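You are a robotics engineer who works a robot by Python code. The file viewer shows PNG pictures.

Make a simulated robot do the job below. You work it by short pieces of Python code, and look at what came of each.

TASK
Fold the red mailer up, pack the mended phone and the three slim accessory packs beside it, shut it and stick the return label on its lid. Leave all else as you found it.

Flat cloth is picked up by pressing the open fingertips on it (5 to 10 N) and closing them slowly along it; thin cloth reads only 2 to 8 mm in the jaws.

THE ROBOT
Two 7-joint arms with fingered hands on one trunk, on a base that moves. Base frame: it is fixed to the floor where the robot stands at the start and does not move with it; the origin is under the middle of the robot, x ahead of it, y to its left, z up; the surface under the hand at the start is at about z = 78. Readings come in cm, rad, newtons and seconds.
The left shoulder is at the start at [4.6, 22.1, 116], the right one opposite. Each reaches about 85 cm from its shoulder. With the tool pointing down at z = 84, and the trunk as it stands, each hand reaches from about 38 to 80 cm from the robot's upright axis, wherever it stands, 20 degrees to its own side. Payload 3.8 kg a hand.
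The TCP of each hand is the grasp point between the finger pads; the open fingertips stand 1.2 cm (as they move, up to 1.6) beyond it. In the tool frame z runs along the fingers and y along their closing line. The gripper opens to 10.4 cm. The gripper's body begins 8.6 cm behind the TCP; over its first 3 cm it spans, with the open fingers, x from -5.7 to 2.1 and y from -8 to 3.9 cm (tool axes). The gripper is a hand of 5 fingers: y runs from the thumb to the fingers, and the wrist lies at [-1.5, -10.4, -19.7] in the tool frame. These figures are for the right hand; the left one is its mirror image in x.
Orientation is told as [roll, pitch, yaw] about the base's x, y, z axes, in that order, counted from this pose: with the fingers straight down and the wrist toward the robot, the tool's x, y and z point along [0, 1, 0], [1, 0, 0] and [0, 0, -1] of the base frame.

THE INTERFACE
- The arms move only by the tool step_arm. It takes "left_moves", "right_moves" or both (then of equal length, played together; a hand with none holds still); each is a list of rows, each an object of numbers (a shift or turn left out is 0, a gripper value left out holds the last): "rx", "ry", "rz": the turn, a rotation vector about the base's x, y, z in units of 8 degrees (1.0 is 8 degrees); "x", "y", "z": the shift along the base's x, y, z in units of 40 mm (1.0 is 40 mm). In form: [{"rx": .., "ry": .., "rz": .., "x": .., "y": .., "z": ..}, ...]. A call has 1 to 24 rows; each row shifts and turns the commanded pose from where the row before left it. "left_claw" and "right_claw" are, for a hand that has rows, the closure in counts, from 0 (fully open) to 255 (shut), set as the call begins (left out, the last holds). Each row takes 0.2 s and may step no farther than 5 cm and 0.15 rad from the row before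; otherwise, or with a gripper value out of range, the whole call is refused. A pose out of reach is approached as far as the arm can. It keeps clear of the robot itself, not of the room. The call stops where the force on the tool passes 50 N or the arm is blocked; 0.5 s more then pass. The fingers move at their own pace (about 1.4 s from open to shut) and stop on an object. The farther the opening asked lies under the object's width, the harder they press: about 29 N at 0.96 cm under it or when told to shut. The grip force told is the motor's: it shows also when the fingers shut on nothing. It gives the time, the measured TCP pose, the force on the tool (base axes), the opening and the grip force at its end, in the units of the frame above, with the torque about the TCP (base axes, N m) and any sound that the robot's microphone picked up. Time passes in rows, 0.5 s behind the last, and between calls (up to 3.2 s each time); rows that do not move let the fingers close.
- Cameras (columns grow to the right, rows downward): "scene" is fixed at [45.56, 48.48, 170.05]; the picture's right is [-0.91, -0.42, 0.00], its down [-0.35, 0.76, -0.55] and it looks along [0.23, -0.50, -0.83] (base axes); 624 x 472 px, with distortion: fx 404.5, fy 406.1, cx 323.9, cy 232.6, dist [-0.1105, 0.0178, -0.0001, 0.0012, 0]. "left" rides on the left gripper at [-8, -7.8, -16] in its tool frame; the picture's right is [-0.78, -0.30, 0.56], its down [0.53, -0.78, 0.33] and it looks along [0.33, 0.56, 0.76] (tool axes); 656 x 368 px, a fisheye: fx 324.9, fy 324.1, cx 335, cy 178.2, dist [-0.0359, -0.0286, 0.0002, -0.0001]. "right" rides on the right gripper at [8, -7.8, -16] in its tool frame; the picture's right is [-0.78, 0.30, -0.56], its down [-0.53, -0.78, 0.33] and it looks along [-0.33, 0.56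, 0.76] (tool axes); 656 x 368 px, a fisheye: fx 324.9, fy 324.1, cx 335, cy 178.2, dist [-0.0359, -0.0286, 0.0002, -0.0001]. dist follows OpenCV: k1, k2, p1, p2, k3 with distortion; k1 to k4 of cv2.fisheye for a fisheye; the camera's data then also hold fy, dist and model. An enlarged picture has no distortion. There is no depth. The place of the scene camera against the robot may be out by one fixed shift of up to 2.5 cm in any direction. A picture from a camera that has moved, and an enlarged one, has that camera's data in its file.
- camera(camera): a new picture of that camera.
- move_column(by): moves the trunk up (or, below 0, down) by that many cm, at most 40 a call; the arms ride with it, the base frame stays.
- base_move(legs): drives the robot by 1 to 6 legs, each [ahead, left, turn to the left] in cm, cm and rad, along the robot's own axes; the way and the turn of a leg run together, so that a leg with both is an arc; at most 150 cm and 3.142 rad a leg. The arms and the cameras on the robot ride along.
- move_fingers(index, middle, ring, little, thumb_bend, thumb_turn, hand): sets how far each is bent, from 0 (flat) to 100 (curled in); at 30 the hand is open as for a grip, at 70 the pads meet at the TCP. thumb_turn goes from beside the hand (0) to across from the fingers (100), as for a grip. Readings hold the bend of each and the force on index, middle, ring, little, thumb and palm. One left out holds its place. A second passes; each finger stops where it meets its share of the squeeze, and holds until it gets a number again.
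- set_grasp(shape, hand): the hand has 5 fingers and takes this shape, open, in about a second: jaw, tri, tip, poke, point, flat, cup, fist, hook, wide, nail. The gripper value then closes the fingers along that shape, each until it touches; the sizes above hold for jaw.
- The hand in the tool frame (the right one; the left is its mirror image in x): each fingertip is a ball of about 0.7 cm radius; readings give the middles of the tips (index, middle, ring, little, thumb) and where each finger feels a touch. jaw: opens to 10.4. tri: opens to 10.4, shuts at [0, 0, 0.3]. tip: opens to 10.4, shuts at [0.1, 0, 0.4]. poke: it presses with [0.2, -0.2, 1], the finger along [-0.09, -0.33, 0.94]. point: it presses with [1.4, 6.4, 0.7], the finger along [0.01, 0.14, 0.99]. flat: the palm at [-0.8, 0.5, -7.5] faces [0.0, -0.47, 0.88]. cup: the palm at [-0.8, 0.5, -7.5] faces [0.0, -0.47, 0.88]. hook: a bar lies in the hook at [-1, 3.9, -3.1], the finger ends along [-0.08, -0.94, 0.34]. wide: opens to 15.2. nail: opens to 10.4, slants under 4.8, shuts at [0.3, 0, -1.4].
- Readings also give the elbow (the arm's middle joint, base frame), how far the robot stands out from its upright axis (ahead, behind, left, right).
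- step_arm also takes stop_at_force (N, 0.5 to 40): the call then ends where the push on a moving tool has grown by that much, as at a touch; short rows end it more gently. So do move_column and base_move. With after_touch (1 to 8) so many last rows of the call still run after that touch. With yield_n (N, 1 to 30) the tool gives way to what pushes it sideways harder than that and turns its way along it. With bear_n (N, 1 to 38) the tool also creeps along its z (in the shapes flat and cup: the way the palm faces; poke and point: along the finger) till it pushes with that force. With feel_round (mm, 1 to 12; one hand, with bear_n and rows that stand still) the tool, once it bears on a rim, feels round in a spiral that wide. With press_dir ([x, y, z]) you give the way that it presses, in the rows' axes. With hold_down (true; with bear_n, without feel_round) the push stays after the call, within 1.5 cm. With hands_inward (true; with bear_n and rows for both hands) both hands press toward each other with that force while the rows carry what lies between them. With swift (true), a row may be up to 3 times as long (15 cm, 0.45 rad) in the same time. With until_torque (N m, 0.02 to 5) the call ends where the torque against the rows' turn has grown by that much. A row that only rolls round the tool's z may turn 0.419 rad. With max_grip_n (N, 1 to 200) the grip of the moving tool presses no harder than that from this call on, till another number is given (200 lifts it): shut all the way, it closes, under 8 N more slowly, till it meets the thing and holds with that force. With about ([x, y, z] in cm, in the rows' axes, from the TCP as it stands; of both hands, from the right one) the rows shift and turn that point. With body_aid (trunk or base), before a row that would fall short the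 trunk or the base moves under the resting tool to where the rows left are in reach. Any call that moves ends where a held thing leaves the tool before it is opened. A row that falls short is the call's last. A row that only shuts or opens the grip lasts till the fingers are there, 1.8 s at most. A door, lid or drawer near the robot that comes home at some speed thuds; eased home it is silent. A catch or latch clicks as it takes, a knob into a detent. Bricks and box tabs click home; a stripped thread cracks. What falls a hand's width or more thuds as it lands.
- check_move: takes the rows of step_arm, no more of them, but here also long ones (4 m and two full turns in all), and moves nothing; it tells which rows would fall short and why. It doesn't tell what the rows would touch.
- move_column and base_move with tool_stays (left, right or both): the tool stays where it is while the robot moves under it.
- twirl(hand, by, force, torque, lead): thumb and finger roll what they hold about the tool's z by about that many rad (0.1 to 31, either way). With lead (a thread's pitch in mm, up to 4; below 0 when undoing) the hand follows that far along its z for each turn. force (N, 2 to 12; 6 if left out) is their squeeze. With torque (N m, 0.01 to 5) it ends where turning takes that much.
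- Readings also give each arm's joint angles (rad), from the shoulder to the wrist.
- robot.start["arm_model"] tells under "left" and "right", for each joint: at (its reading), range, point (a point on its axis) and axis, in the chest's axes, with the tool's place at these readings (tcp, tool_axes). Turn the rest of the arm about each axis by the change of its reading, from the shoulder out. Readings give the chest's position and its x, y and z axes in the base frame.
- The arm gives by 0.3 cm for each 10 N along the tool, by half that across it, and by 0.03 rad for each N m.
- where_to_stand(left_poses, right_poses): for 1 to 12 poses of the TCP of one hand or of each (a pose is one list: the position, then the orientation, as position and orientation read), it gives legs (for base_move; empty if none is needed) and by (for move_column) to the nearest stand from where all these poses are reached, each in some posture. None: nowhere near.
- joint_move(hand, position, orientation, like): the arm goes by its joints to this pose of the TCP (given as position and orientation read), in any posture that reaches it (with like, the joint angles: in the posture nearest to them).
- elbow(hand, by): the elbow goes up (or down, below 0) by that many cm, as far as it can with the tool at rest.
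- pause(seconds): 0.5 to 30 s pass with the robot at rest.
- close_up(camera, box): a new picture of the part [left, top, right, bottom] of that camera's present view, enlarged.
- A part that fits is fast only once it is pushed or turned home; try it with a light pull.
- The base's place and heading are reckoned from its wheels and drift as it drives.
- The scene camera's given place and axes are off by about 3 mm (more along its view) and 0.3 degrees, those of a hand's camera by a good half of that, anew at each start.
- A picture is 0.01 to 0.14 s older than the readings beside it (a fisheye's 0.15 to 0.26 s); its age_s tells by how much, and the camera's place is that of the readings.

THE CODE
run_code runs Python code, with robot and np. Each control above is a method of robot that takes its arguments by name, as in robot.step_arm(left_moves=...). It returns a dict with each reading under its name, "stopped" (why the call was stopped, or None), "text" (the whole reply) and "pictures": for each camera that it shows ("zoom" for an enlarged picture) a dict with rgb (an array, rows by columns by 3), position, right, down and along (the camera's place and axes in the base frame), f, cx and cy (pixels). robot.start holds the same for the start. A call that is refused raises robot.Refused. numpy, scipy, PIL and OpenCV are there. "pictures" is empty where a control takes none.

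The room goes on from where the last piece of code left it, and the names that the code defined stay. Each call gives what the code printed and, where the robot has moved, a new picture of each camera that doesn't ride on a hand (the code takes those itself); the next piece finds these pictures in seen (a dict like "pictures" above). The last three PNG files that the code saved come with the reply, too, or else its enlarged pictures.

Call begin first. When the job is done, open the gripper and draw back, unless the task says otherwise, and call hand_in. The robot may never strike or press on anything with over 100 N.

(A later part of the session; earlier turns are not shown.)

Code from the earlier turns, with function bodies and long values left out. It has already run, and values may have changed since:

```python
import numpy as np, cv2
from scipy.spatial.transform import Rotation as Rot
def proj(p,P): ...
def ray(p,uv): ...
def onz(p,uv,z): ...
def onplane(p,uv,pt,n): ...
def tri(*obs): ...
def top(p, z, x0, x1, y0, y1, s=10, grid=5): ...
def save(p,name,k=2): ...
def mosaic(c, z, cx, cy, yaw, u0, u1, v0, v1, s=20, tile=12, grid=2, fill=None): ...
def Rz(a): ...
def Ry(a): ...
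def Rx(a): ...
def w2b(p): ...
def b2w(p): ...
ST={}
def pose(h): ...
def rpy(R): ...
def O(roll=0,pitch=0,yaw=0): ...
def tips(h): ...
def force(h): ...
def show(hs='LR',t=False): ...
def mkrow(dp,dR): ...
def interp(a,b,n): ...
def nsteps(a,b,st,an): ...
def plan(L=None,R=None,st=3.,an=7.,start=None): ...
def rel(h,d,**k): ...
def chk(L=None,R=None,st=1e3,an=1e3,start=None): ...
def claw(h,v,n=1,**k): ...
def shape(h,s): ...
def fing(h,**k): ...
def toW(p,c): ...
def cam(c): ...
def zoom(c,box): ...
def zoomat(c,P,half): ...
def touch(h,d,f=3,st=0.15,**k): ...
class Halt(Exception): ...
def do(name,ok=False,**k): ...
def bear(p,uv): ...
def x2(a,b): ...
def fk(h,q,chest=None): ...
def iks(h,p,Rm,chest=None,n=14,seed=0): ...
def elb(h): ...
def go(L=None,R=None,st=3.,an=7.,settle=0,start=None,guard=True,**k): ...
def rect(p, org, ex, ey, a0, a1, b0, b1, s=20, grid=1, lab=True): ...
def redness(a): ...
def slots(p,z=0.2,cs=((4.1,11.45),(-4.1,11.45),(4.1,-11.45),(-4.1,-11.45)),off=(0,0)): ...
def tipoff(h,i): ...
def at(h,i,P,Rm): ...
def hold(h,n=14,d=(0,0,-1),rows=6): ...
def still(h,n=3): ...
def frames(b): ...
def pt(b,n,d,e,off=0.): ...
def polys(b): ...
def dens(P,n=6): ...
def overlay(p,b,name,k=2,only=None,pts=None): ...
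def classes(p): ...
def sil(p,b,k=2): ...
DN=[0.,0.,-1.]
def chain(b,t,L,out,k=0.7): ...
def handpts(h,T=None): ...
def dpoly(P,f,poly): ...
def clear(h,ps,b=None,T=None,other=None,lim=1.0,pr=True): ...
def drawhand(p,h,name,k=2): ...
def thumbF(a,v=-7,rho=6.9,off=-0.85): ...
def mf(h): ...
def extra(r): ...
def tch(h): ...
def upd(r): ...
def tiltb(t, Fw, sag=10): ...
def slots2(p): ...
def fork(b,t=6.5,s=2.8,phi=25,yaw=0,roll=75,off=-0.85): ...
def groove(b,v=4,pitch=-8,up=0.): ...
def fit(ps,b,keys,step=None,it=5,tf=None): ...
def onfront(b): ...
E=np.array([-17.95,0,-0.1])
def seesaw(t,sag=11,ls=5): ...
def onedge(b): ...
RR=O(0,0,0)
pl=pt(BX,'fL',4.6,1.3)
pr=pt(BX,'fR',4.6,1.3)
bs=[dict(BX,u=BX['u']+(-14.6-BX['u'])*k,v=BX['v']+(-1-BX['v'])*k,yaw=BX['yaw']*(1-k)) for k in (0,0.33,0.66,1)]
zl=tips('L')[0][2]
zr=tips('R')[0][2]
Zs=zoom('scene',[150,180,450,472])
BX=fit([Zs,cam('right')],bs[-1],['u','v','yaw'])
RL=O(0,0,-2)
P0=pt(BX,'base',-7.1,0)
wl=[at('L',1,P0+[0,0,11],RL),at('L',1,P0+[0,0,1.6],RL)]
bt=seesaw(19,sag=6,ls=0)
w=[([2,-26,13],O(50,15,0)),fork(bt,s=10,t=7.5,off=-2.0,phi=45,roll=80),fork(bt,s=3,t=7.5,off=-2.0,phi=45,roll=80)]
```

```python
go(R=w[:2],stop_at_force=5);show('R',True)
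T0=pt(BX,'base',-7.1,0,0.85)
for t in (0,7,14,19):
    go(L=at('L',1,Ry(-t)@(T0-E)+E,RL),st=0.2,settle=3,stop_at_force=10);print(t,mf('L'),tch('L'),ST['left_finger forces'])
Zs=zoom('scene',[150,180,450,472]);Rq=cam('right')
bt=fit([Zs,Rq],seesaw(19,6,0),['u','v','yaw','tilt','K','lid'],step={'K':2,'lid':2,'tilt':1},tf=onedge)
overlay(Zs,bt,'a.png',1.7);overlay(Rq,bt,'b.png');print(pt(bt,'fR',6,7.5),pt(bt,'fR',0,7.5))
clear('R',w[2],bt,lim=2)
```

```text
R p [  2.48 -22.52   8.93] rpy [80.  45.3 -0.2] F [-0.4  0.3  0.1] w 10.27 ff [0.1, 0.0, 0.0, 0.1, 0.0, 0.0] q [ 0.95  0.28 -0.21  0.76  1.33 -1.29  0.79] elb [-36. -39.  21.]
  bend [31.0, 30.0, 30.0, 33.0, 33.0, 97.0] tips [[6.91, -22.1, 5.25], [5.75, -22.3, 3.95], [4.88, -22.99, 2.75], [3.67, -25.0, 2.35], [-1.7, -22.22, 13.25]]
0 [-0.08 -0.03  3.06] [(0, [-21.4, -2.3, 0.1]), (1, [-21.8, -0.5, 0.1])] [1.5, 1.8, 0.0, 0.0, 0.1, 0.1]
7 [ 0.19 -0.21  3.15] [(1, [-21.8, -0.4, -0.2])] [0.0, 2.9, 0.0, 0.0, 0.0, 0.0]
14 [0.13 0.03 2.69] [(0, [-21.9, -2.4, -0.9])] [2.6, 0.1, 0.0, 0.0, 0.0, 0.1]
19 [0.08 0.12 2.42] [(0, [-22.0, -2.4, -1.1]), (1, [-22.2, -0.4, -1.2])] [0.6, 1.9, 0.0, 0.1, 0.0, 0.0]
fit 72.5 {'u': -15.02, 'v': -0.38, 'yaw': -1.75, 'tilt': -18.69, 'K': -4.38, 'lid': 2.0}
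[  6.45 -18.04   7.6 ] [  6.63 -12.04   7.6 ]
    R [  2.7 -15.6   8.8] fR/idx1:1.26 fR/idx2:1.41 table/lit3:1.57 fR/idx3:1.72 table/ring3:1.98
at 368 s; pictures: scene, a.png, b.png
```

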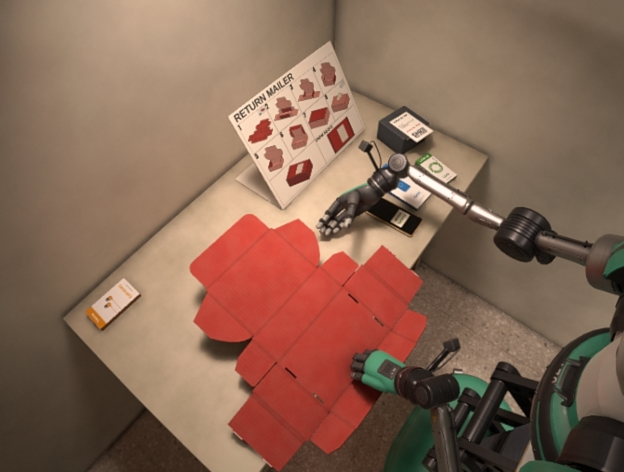

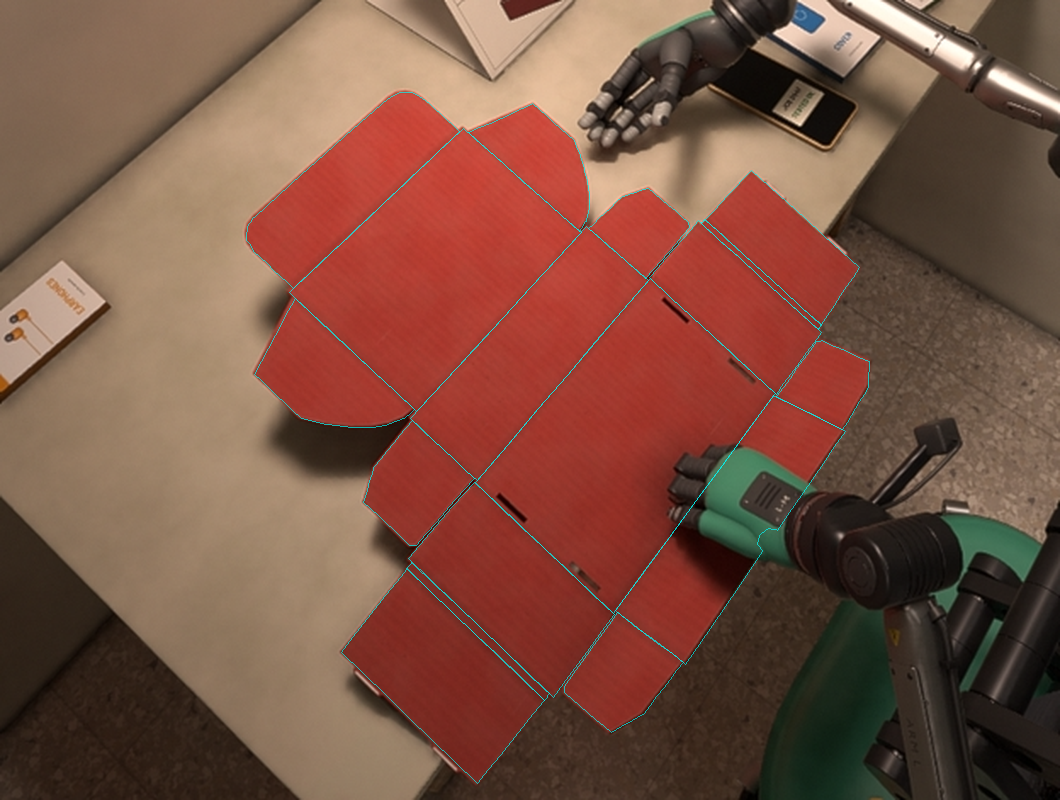

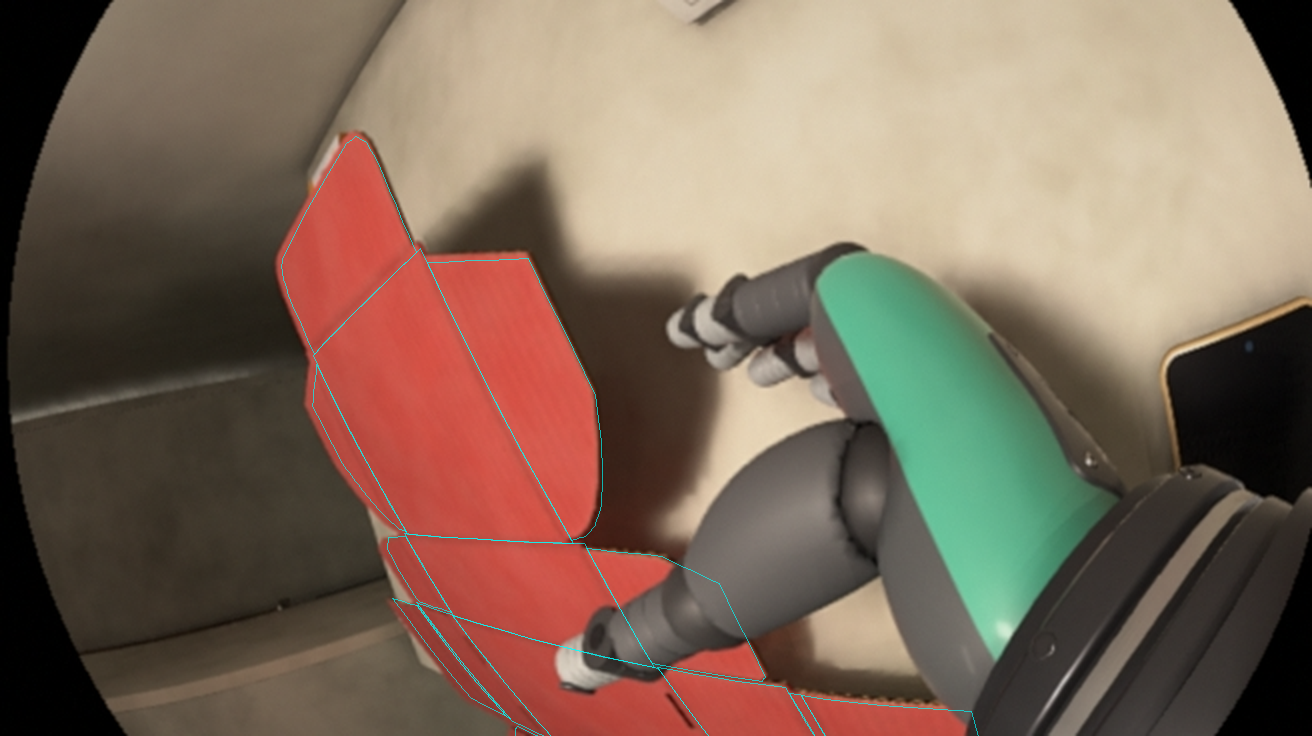

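```python
go(R=(w[2][0]+[0,0.3,-0.5],w[2][1]),st=1.0,stop_at_force=4);print(tch('R'))
for t in (14,9,4,0):
    go(L=at('L',1,Ry(-t)@(T0-E)+E,RL),st=0.2,settle=2,stop_at_force=10);print(t,mf('L'),tch('L'),tch('R'))
Zs=zoom('scene',[150,180,450,472]);Rq=cam('right')
bt=fit([Zs,Rq],dict(seesaw(10,-3,-2),fR=3),['u','v','yaw','tilt','K','lid','fR'],step={'K':2,'lid':2,'tilt':1,'fR':3},tf=onedge)
overlay(Zs,bt,'a.png',1.7);overlay(Rq,bt,'b.png');overlay(cam('left'),bt,'c.png')
```

```text
[]
14 [ 0.09 -0.05 -0.02] [] [(0, [6.7, -18.8, 6.9])]
9 [0.13 0.23 0.29] [] [(0, [6.6, -18.6, 7.0])]
4 [ 0.13 -0.05  0.1 ] [] [(0, [6.7, -18.7, 6.9])]
0 [-0.06 -0.16 -0.23] [] [(0, [6.7, -18.5, 6.9])]
fit 78.0 {'u': -15.18, 'v': -0.19, 'yaw': -1.5, 'tilt': -13.44, 'K': 1.75, 'lid': 1.75, 'fR': -1.69}
at 376 s; pictures: scene, a.png, b.png, c.png
```

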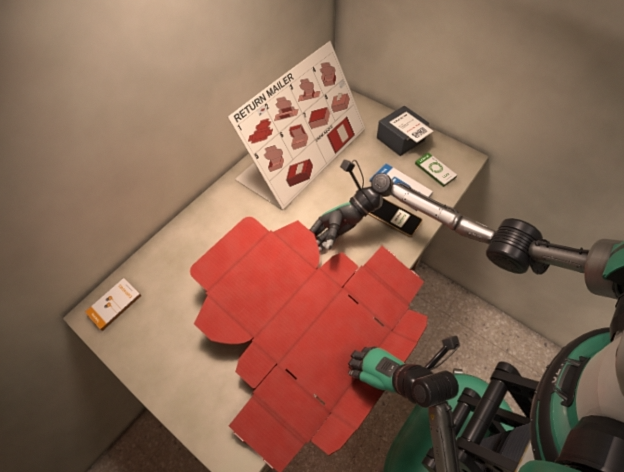

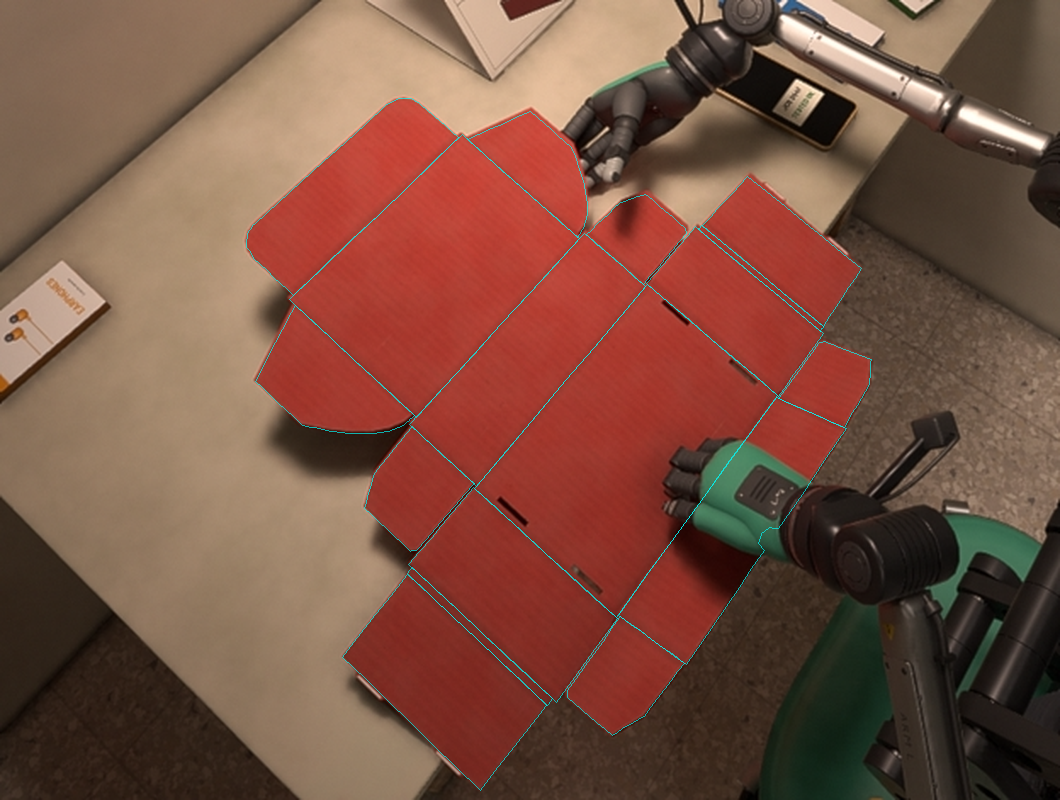

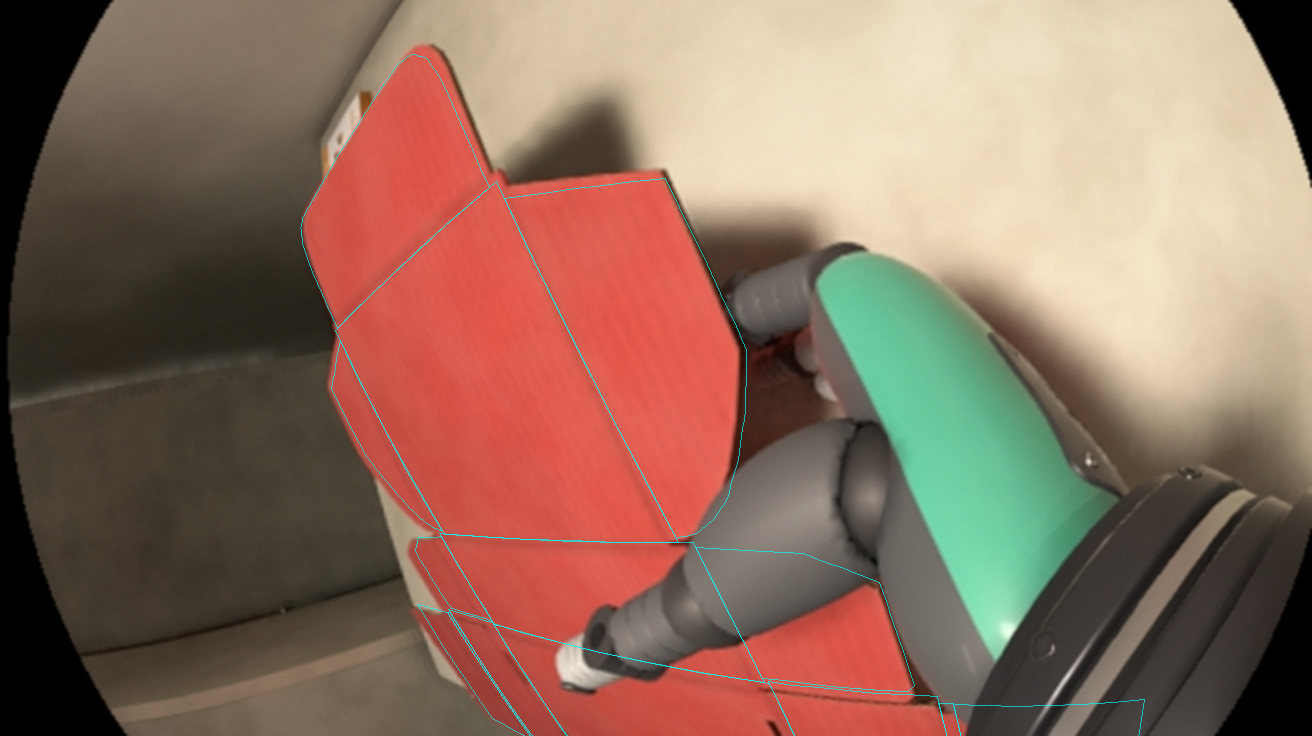

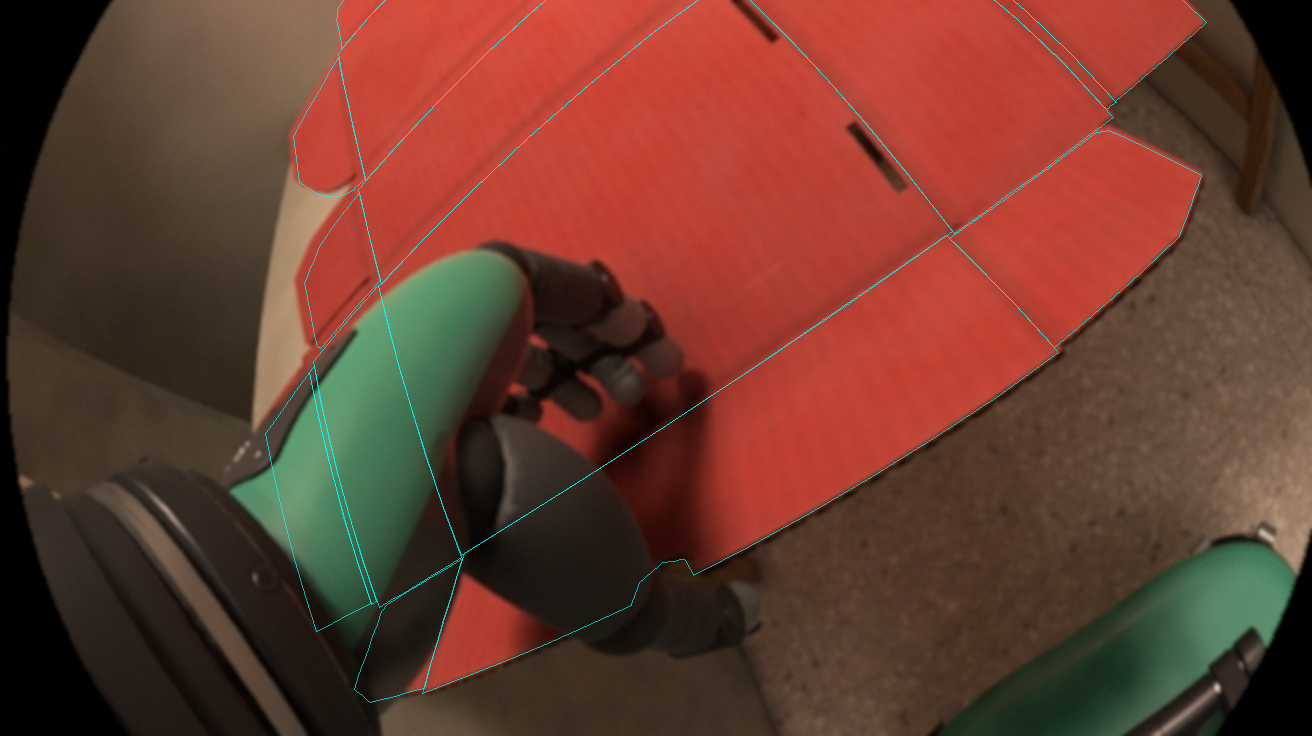

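```python
rel('L',[1.0,0,1.0],st=0.3,stop_at_force=4);print(tch('L'),tch('R'))
do('base_move',legs=[[7,0,0]],stop_at_force=6);show(t=True);print(tch('L'),tch('R'))
Zs=zoom('scene',[150,180,450,472]);Rq=cam('right')
bt=fit([Zs,Rq],dict(bt,u=-8.3,tilt=-11),['u','v','yaw','tilt','K','lid','fR'],step={'K':2,'lid':2,'tilt':1,'fR':3},tf=onfront)
overlay(Zs,bt,'a.png',1.7);overlay(Rq,bt,'b.png');overlay(cam('left'),bt,'c.png')
```

```text
[] [(0, [6.7, -18.2, 6.8])]
L p [-18.1   -0.95   2.37] rpy [-0.1  0.  -2.2] F [-0.4  0.3  1. ] w 7.0 ff [0.1, 0.0, 0.0, 0.1, 0.4, 0.0] q [ 0.06  0.36 -0.58  2.32 -0.12 -1.53  0.64] elb [-51.  22.  10.]
  bend [43.0, 43.0, 42.0, 43.0, 43.0, 99.0] tips [[-13.85, -1.68, 1.99], [-13.82, -0.06, 1.96], [-13.74, 1.59, 2.34], [-13.46, 3.16, 3.61], [-22.51, -0.79, 2.1]]
R p [  9.76 -15.29   8.1 ] rpy [80.3 44.9  0.5] F [-0.6 -0.  -0.1] w 10.21 ff [0.0, 0.1, 0.0, 0.0, 0.0, 0.0] q [ 0.93  0.17 -0.25  0.79  1.28 -1.19  0.85] elb [-29. -36.  20.]
  bend [30.0, 30.0, 30.0, 30.0, 30.0, 97.0] tips [[14.26, -14.86, 4.35], [13.06, -15.03, 3.15], [12.21, -15.72, 1.94], [11.13, -17.85, 1.36], [5.5, -15.15, 12.31]]
[(4, [-22.0, -0.6, 5.2])] []
fit 53.0 {'u': -9.68, 'v': 0.81, 'yaw': 8.38, 'tilt': 1.19, 'K': 1.0, 'lid': 1.75, 'fR': 1.88}
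at 381 s; pictures: scene, a.png, b.png, c.png
```

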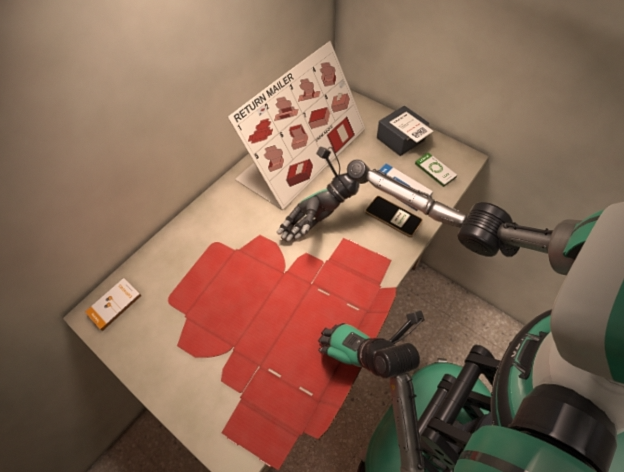

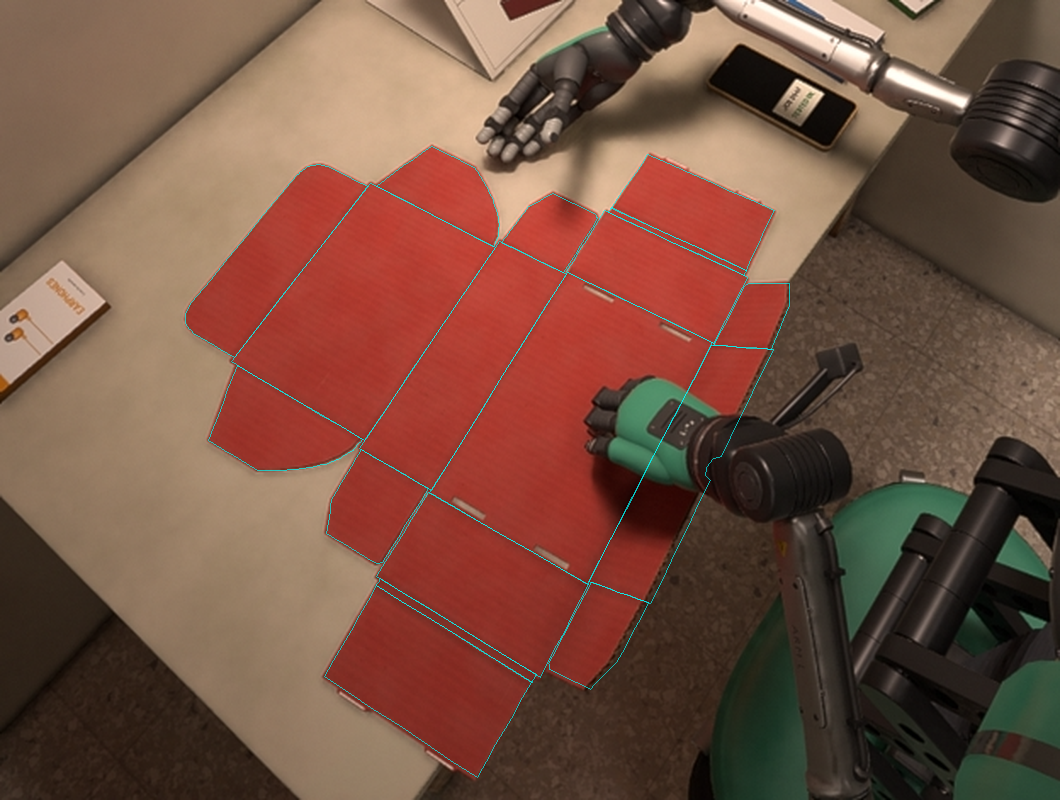

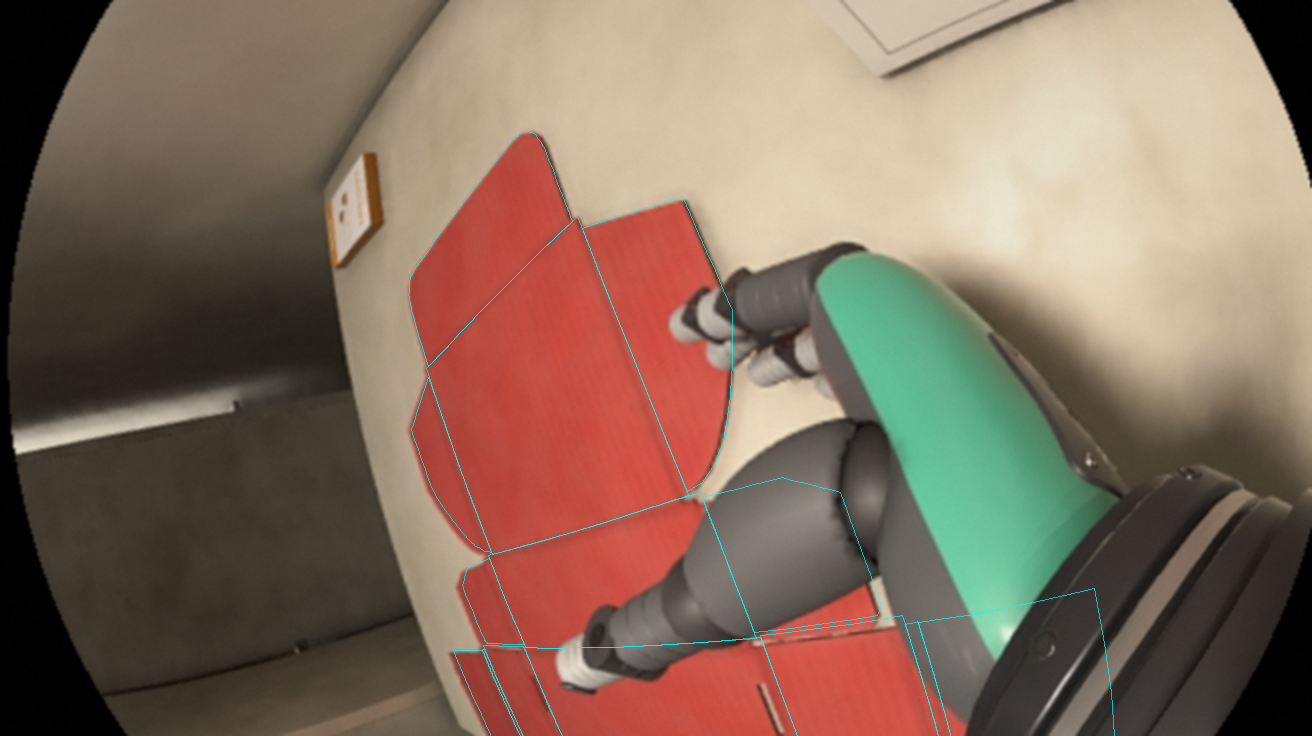

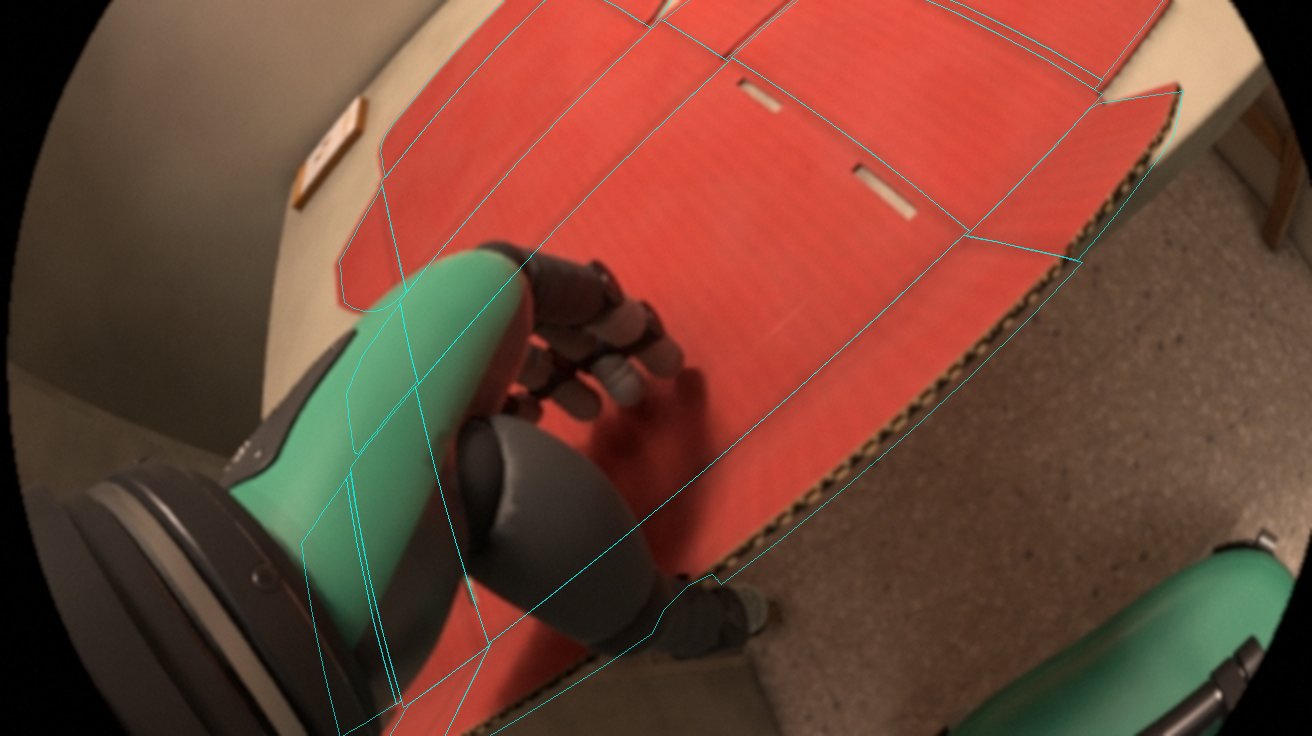

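```python
BX.update(u=-9.65,v=0.75,yaw=8.4,F=47)
go(R=(pose('R')[0]+[0,-7,3],None));rel('L',[-0.7,0,7])
do('base_move',legs=[[-6.5,0,0]])
RL=O(0,0,4);claw('L',60,n=3)
P0=pt(BX,'base',-6.6,-6)
go(L=[at('L',1,P0+[0,0,9],RL)]);go(L=at('L',1,P0+[0,0,1.25],RL),st=1,stop_at_force=3)
touch('L',[-7.0,0,0],5,0.4);show('L',True)
Zs=zoom('scene',[150,180,450,472]);BX.update(u=-14.5,yaw=2)
BX=fit([Zs,cam('right')],BX,['u','v','yaw']);overlay(Zs,BX,'a.png',1.7);overlay(cam('left'),BX,'b.png')
bt=seesaw(19,4,-2)
def pinchR(b,s=3.6,t=8.5,phi=60,roll=85,yaw=0,off=0.):
    Rm=O(roll,phi,yaw);return (pt(b,'fR',s,t,off)-Rm@np.array([0,0,0.35]),Rm)
for phi in (55,65,75): print(phi,chk(R=[pinchR(bt,s=10,phi=phi),pinchR(bt,phi=phi)]))
```

```text
L p [-26.87  -7.19   1.72] rpy [ 0.2 -0.2  4.1] F [0.8 0.4 1. ] w 7.88 ff [0.1, 0.6, 0.0, 0.1, 0.0, 0.1] q [ 0.26  0.34 -0.92  2.23 -0.25 -1.68  0.98] elb [-53.  20.  10.]
  bend [39.0, 39.0, 39.0, 39.0, 40.0, 99.0] tips [[-22.05, -7.41, 1.3], [-22.31, -5.81, 1.39], [-22.36, -4.19, 1.73], [-22.42, -2.59, 3.25], [-31.74, -7.56, 1.45]]
fit 38.8 {'u': -14.5, 'v': 0.25, 'yaw': 1.12}
55 right hand would fall short: row 1, 2 (row 1: the arm is stretched; short by 3.2 cm and 0.105 rad; the last pose is in reach with the trunk moved by -15.0 cm; with body_aid the robot looks for a place from which the rows are in reach) | right fingertips at the last pose, as now bent (base frame): [[79.5, 1.7, 81.7], [78.2, 1.9, 80.7], [76.9, 1.6, 79.7], [75.1, -0.1, 79.1], [72.4, 3.1, 91.1]]
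65 right hand would fall short: row 1, 2 (row 1: the arm is stretched; short by 3.7 cm and 0.209 rad; the last pose is in reach with the trunk moved by -15.0 cm; with body_aid the robot looks for a place from which the rows are in reach) | right fingertips at the last pose, as now bent (base frame): [[78.7, 1.8, 81.1], [77.2, 2.1, 80.3], [75.7, 1.9, 79.6], [73.9, 0.2, 79.2], [73.3, 2.9, 91.6]]
75 right hand would fall short: row 1, 2 (row 1: the arm is stretched; short by 4.2 cm and 0.332 rad; the last pose is in reach with the trunk moved by -20.0 cm; with body_aid the robot looks for a place from which the rows are in reach) | right fingertips at the last pose, as now bent (base frame): [[77.8, 2.0, 80.7], [76.2, 2.3, 80.1], [74.6, 2.1, 79.6], [72.8, 0.5, 79.6], [74.2, 2.7, 91.9]]
at 394 s; pictures: scene, a.png, b.png
```

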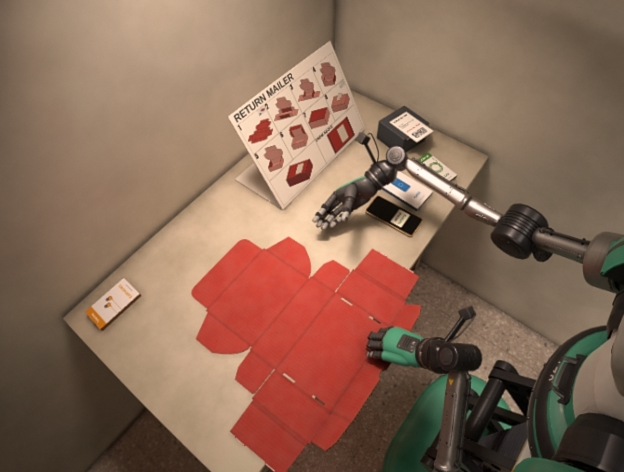

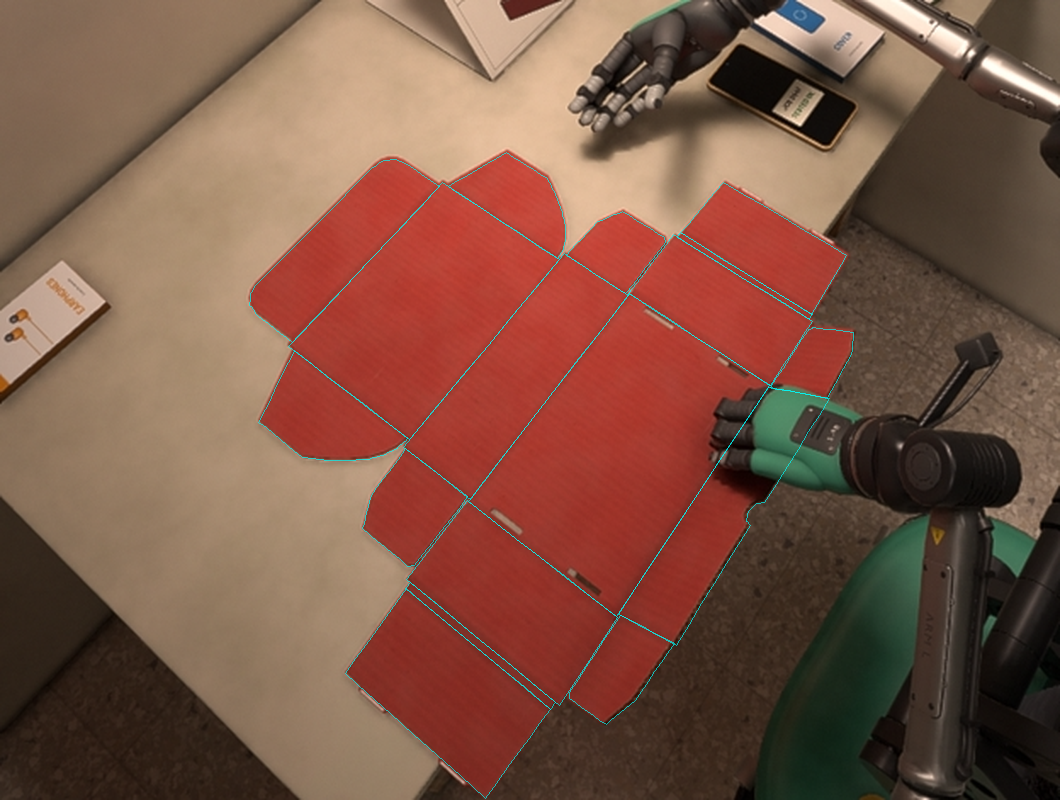

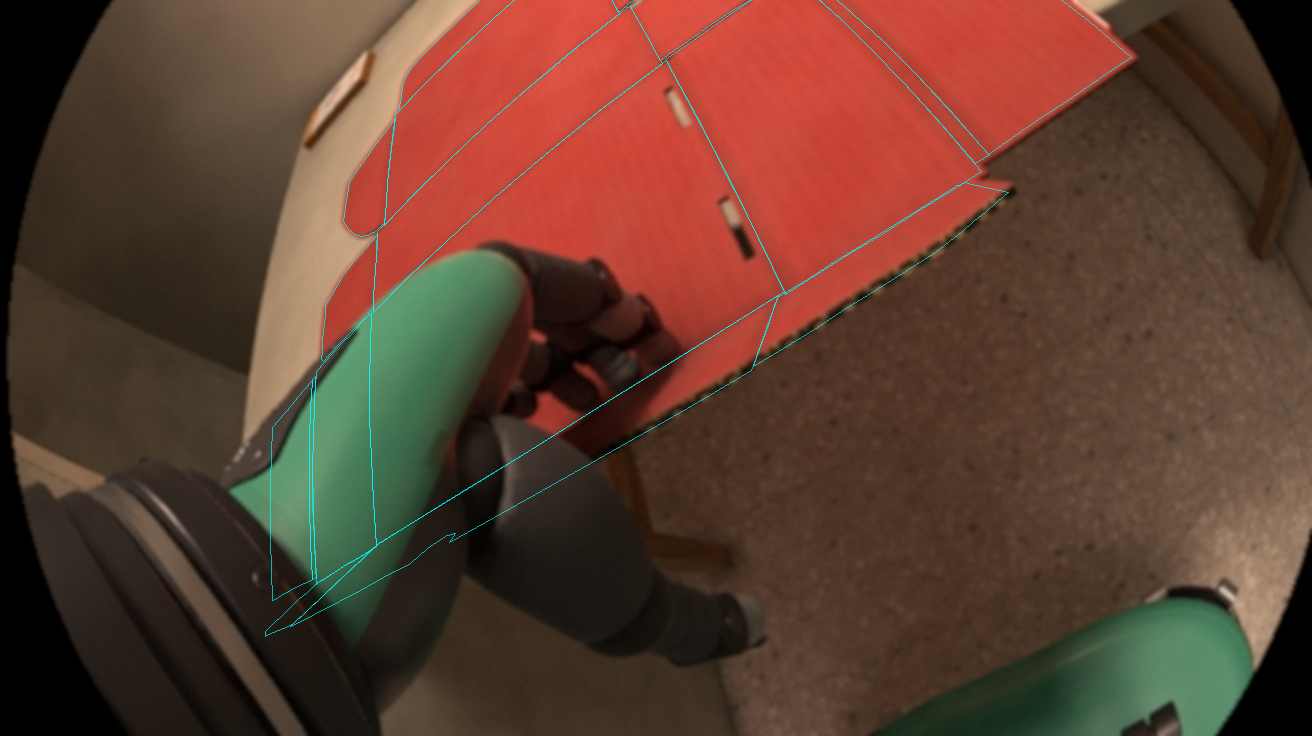

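```python
rel('L',[0.8,0,0.6]);RL=O(0,0,1)
P0=pt(BX,'base',-7.0,0.6)
go(L=at('L',1,P0+[0.2,0,1.7],RL),st=1,stop_at_force=3);claw('L',78,n=2);print(tch('L'))
TJ=[[0.6,5.9,0.3],[-1.1,5.9,0.4],[-2.8,6,0],[-4.3,5.7,-1.9],[0,-6,0.2]]
TC=[[0.6,0.8,0.4],[-1.1,0.8,0.4],[-2.7,0.9,0],[-4.2,1,-1.2],[0,-0.9,0.3]]
TH=[[0.6,2.9,0.4],[-1.1,2.9,0.4],[-2.7,3,0],[-4.2,3,-1.3],[0,-3,0.3]]
for yaw in (-15,-30):
  for phi in (55,70):
    a=pinchR(bt,s=3.2,t=7,phi=phi,yaw=yaw,roll=88);b=(a[0]-a[1][:,2]*7,a[1])
    print(yaw,phi,chk(R=[b,a])[:110]);clear('R',a,bt,T=TH,lim=1.5)
```

```text
[]
-15 55 every row is in reach | right fingertips at the last pose, as now bent (base frame): [[77.8, 1.4, 81.3], [76.6
    R [  6.9 -13.9   7.8] 
-15 70 every row is in reach | right fingertips at the last pose, as now bent (base frame): [[76.7, 2.0, 80.5], [75.3
    R [  6.9 -13.9   7.8] 
-30 55 every row is in reach | right fingertips at the last pose, as now bent (base frame): [[77.2, 0.6, 81.3], [76.3
    R [  6.8 -13.8   7.8] eKR/palm:1.38
-30 70 every row is in reach | right fingertips at the last pose, as now bent (base frame): [[76.3, 1.4, 80.5], [75.2
    R [  6.8 -13.8   7.8] eKR/palm:0.88 eKR/lit1:1.23
at 399 s; pictures: scene
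```

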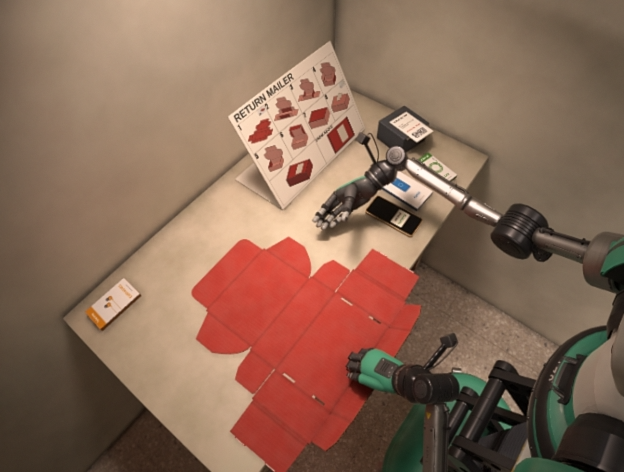

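```python
def lidR(b,gam=15,dl=0):
    f=frames(b)['lid'];y=-f[3];z=np.cos(np.radians(gam))*f[2]+np.sin(np.radians(gam))*f[1]
    return Rot.from_rotvec(f[2]*np.radians(dl)).as_matrix()@np.array([np.cross(y,z),y,z]).T
def pinchR(b,s=3.2,t=7.3,gam=15,dl=0,back=0):
    Rm=lidR(b,gam,dl);return (pt(b,'fR',s,t)-Rm@np.array([0,0,0.35+back]),Rm)
claw('R',140,n=3)
go(R=pinchR(bt,back=8,dl=-3),stop_at_force=5);show('R',True)
T0=pt(BX,'base',-7.0,0.6,0.85)
for t in (0,7,14,18.5):
    go(L=at('L',1,Ry(-t)@(T0-E)+E,RL),st=0.2,settle=3,stop_at_force=10);print(t,mf('L'),tch('L'),ST['left_finger forces'])
Zs=zoom('scene',[150,180,450,472]);Rq=cam('right')
bt=fit([Zs,Rq],seesaw(19,4,-2),['u','v','yaw','tilt','K','lid'],step={'K':2,'lid':2,'tilt':1},tf=onedge)
overlay(Zs,bt,'a.png',1.7);overlay(Rq,bt,'b.png');print(pt(bt,'fR',6,7.5),pt(bt,'fR',0,7.5))
clear('R',pinchR(bt,dl=-3),bt,lim=2)
```

```text
R p [  5.31 -21.68   7.13] rpy [105.3  70.    1.3] F [-0.5  0.4 -0.4] w 4.7 ff [0.0, 0.1, 0.0, 0.1, 0.0, 0.0] q [ 0.89  0.22 -0.14  0.76  1.29 -1.2   1.34] elb [-36. -38.  19.]
  bend [52.0, 52.0, 52.0, 52.0, 52.0, 100.0] tips [[7.02, -21.42, 4.49], [5.5, -20.99, 3.87], [3.85, -20.94, 3.29], [2.23, -21.77, 2.41], [4.35, -21.38, 10.01]]
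0 [0.62 0.12 2.03] [(1, [-21.7, 0.5, 0.2])] [0.0, 2.9, 0.1, 0.1, 0.0, 0.0]
7 [-0.99 -0.54  3.19] [(0, [-21.1, -1.4, -0.2]), (1, [-21.5, 0.3, -0.3])] [2.0, 1.7, 0.0, 0.0, 0.0, 0.0]
14 [-0.06 -0.48  3.33] [(0, [-21.2, -1.3, -0.8])] [3.3, 0.0, 0.1, 0.0, 0.0, 0.1]
18.5 [-0.62 -0.2   2.98] [(0, [-21.2, -1.4, -1.0])] [3.0, 0.0, 0.1, 0.0, 0.0, 0.0]
fit 83.5 {'u': -14.88, 'v': 0.25, 'yaw': 1.0, 'tilt': -21.69, 'K': -3.88, 'lid': 3.75}
[  6.92 -16.37   9.32] [  6.82 -10.37   9.32]
    R [  6.6 -13.9   9.2] fR/th1:1.74 fR/th2:1.78
at 410 s; pictures: scene, a.png, b.png
```

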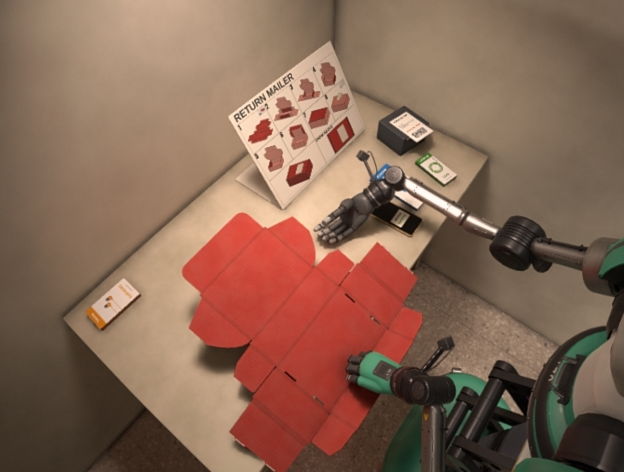

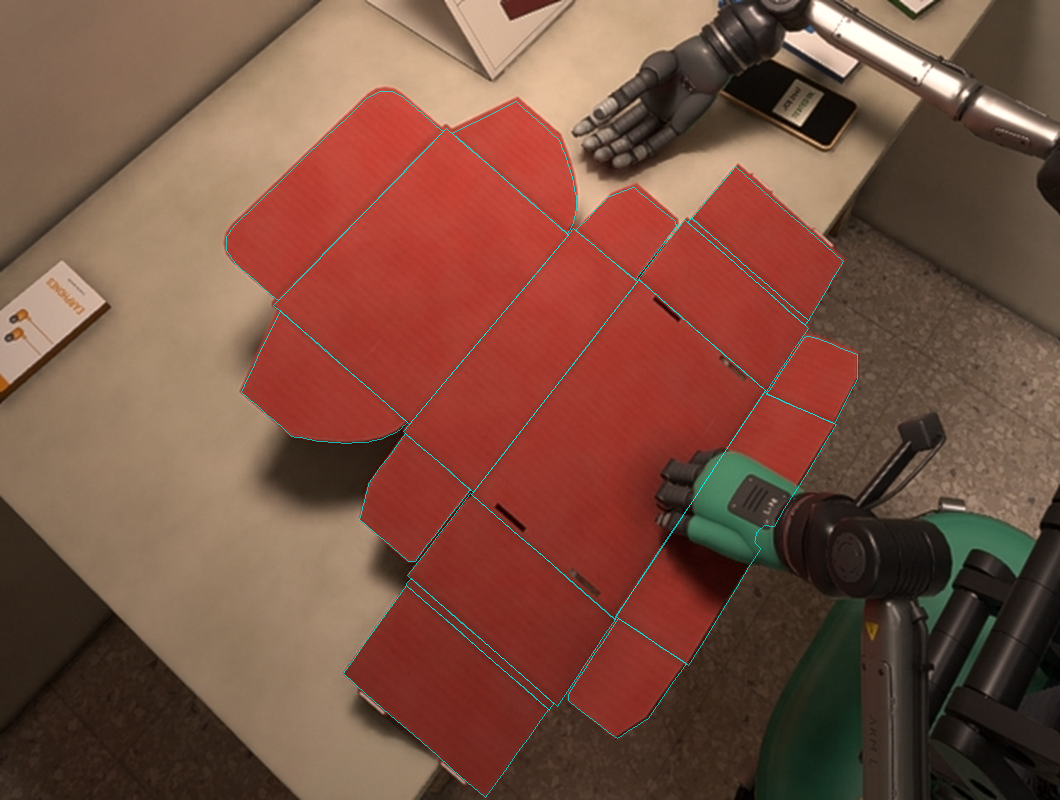

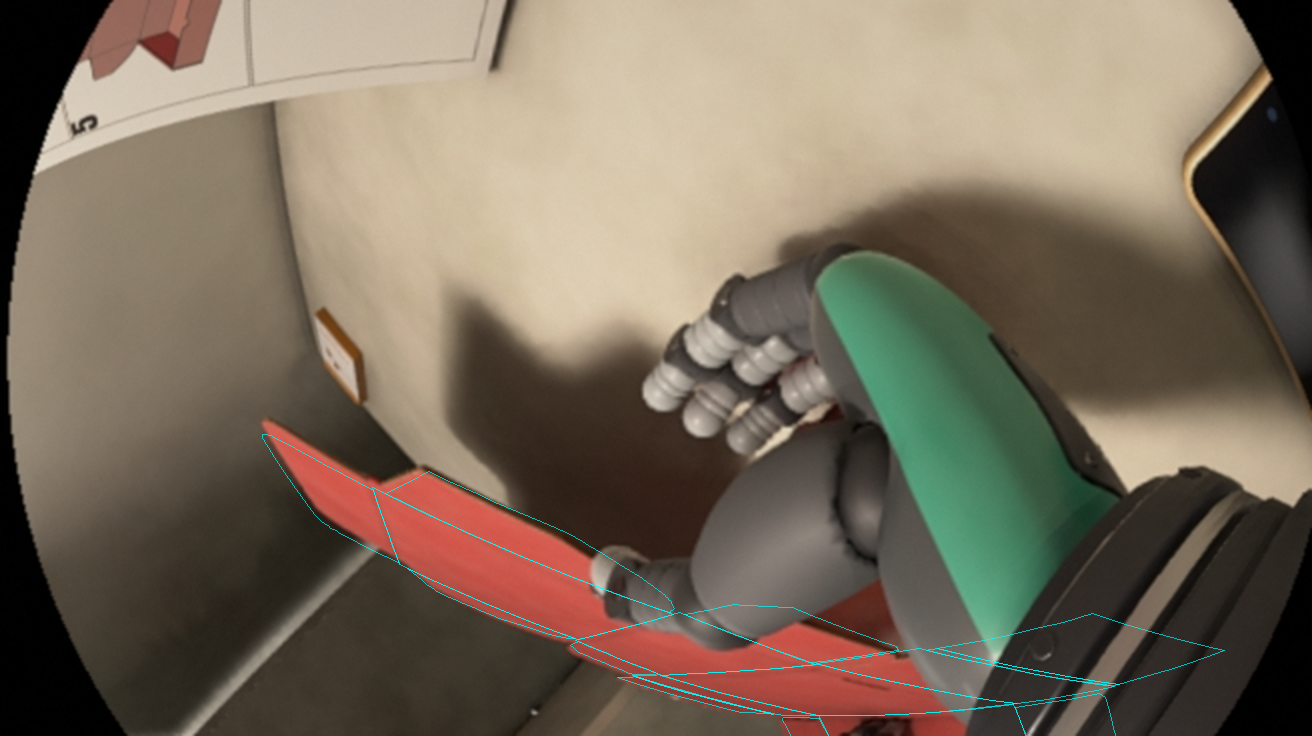

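```python
a=pinchR(bt,back=7,dl=-2);b=pinchR(bt,dl=-2)
go(R=[(a[0]-[0,0,0.2],a[1]),(b[0]-[0,0,0.2],b[1])],st=1,stop_at_force=4);print(tch('R'),tch('L'))
claw('R',255,n=10,max_grip_n=12);show();print(tch('R'),tch('L'))
Zs=zoom('scene',[150,180,450,472]);Rq=cam('right')
bt=fit([Zs,Rq],bt,['u','v','yaw','tilt','K','lid'],step={'K':2,'lid':2,'tilt':1},tf=onedge)
overlay(Zs,bt,'a.png',1.7);overlay(Rq,bt,'b.png')
```

```text
[] [(0, [-21.2, -1.3, -0.9])]
L p [-25.96  -0.38   0.19] rpy [-0.1 -0.2  0.8] F [-2.2  0.1  3. ] w 7.16 ff [3.6, 0.0, 0.1, 0.0, 0.0, 0.1] q [ 0.16  0.58 -0.75  2.31 -0.08 -1.51  0.93] elb [-55.  27.  13.]
R p [  6.63 -13.93   8.82] rpy [104.6  66.6   0.6] F [-0.3  0.6  0.5] w 0.0 ff [4.7, 4.2, 3.1, 0.0, 11.7, 0.0] q [ 0.91  0.1  -0.19  0.8   1.22 -1.09  1.39] elb [-36. -34.  19.]
[(0, [7.3, -13.9, 8.9]), (1, [5.7, -13.3, 8.5]), (2, [4.1, -13.2, 8.1]), (4, [6.6, -13.6, 9.0])] [(0, [-21.2, -1.3, -1.0])]
fit 71.9 {'u': -14.88, 'v': 0.25, 'yaw': 1.0, 'tilt': -20.06, 'K': -3.88, 'lid': 2.5}
at 418 s; pictures: scene, a.png, b.png
```

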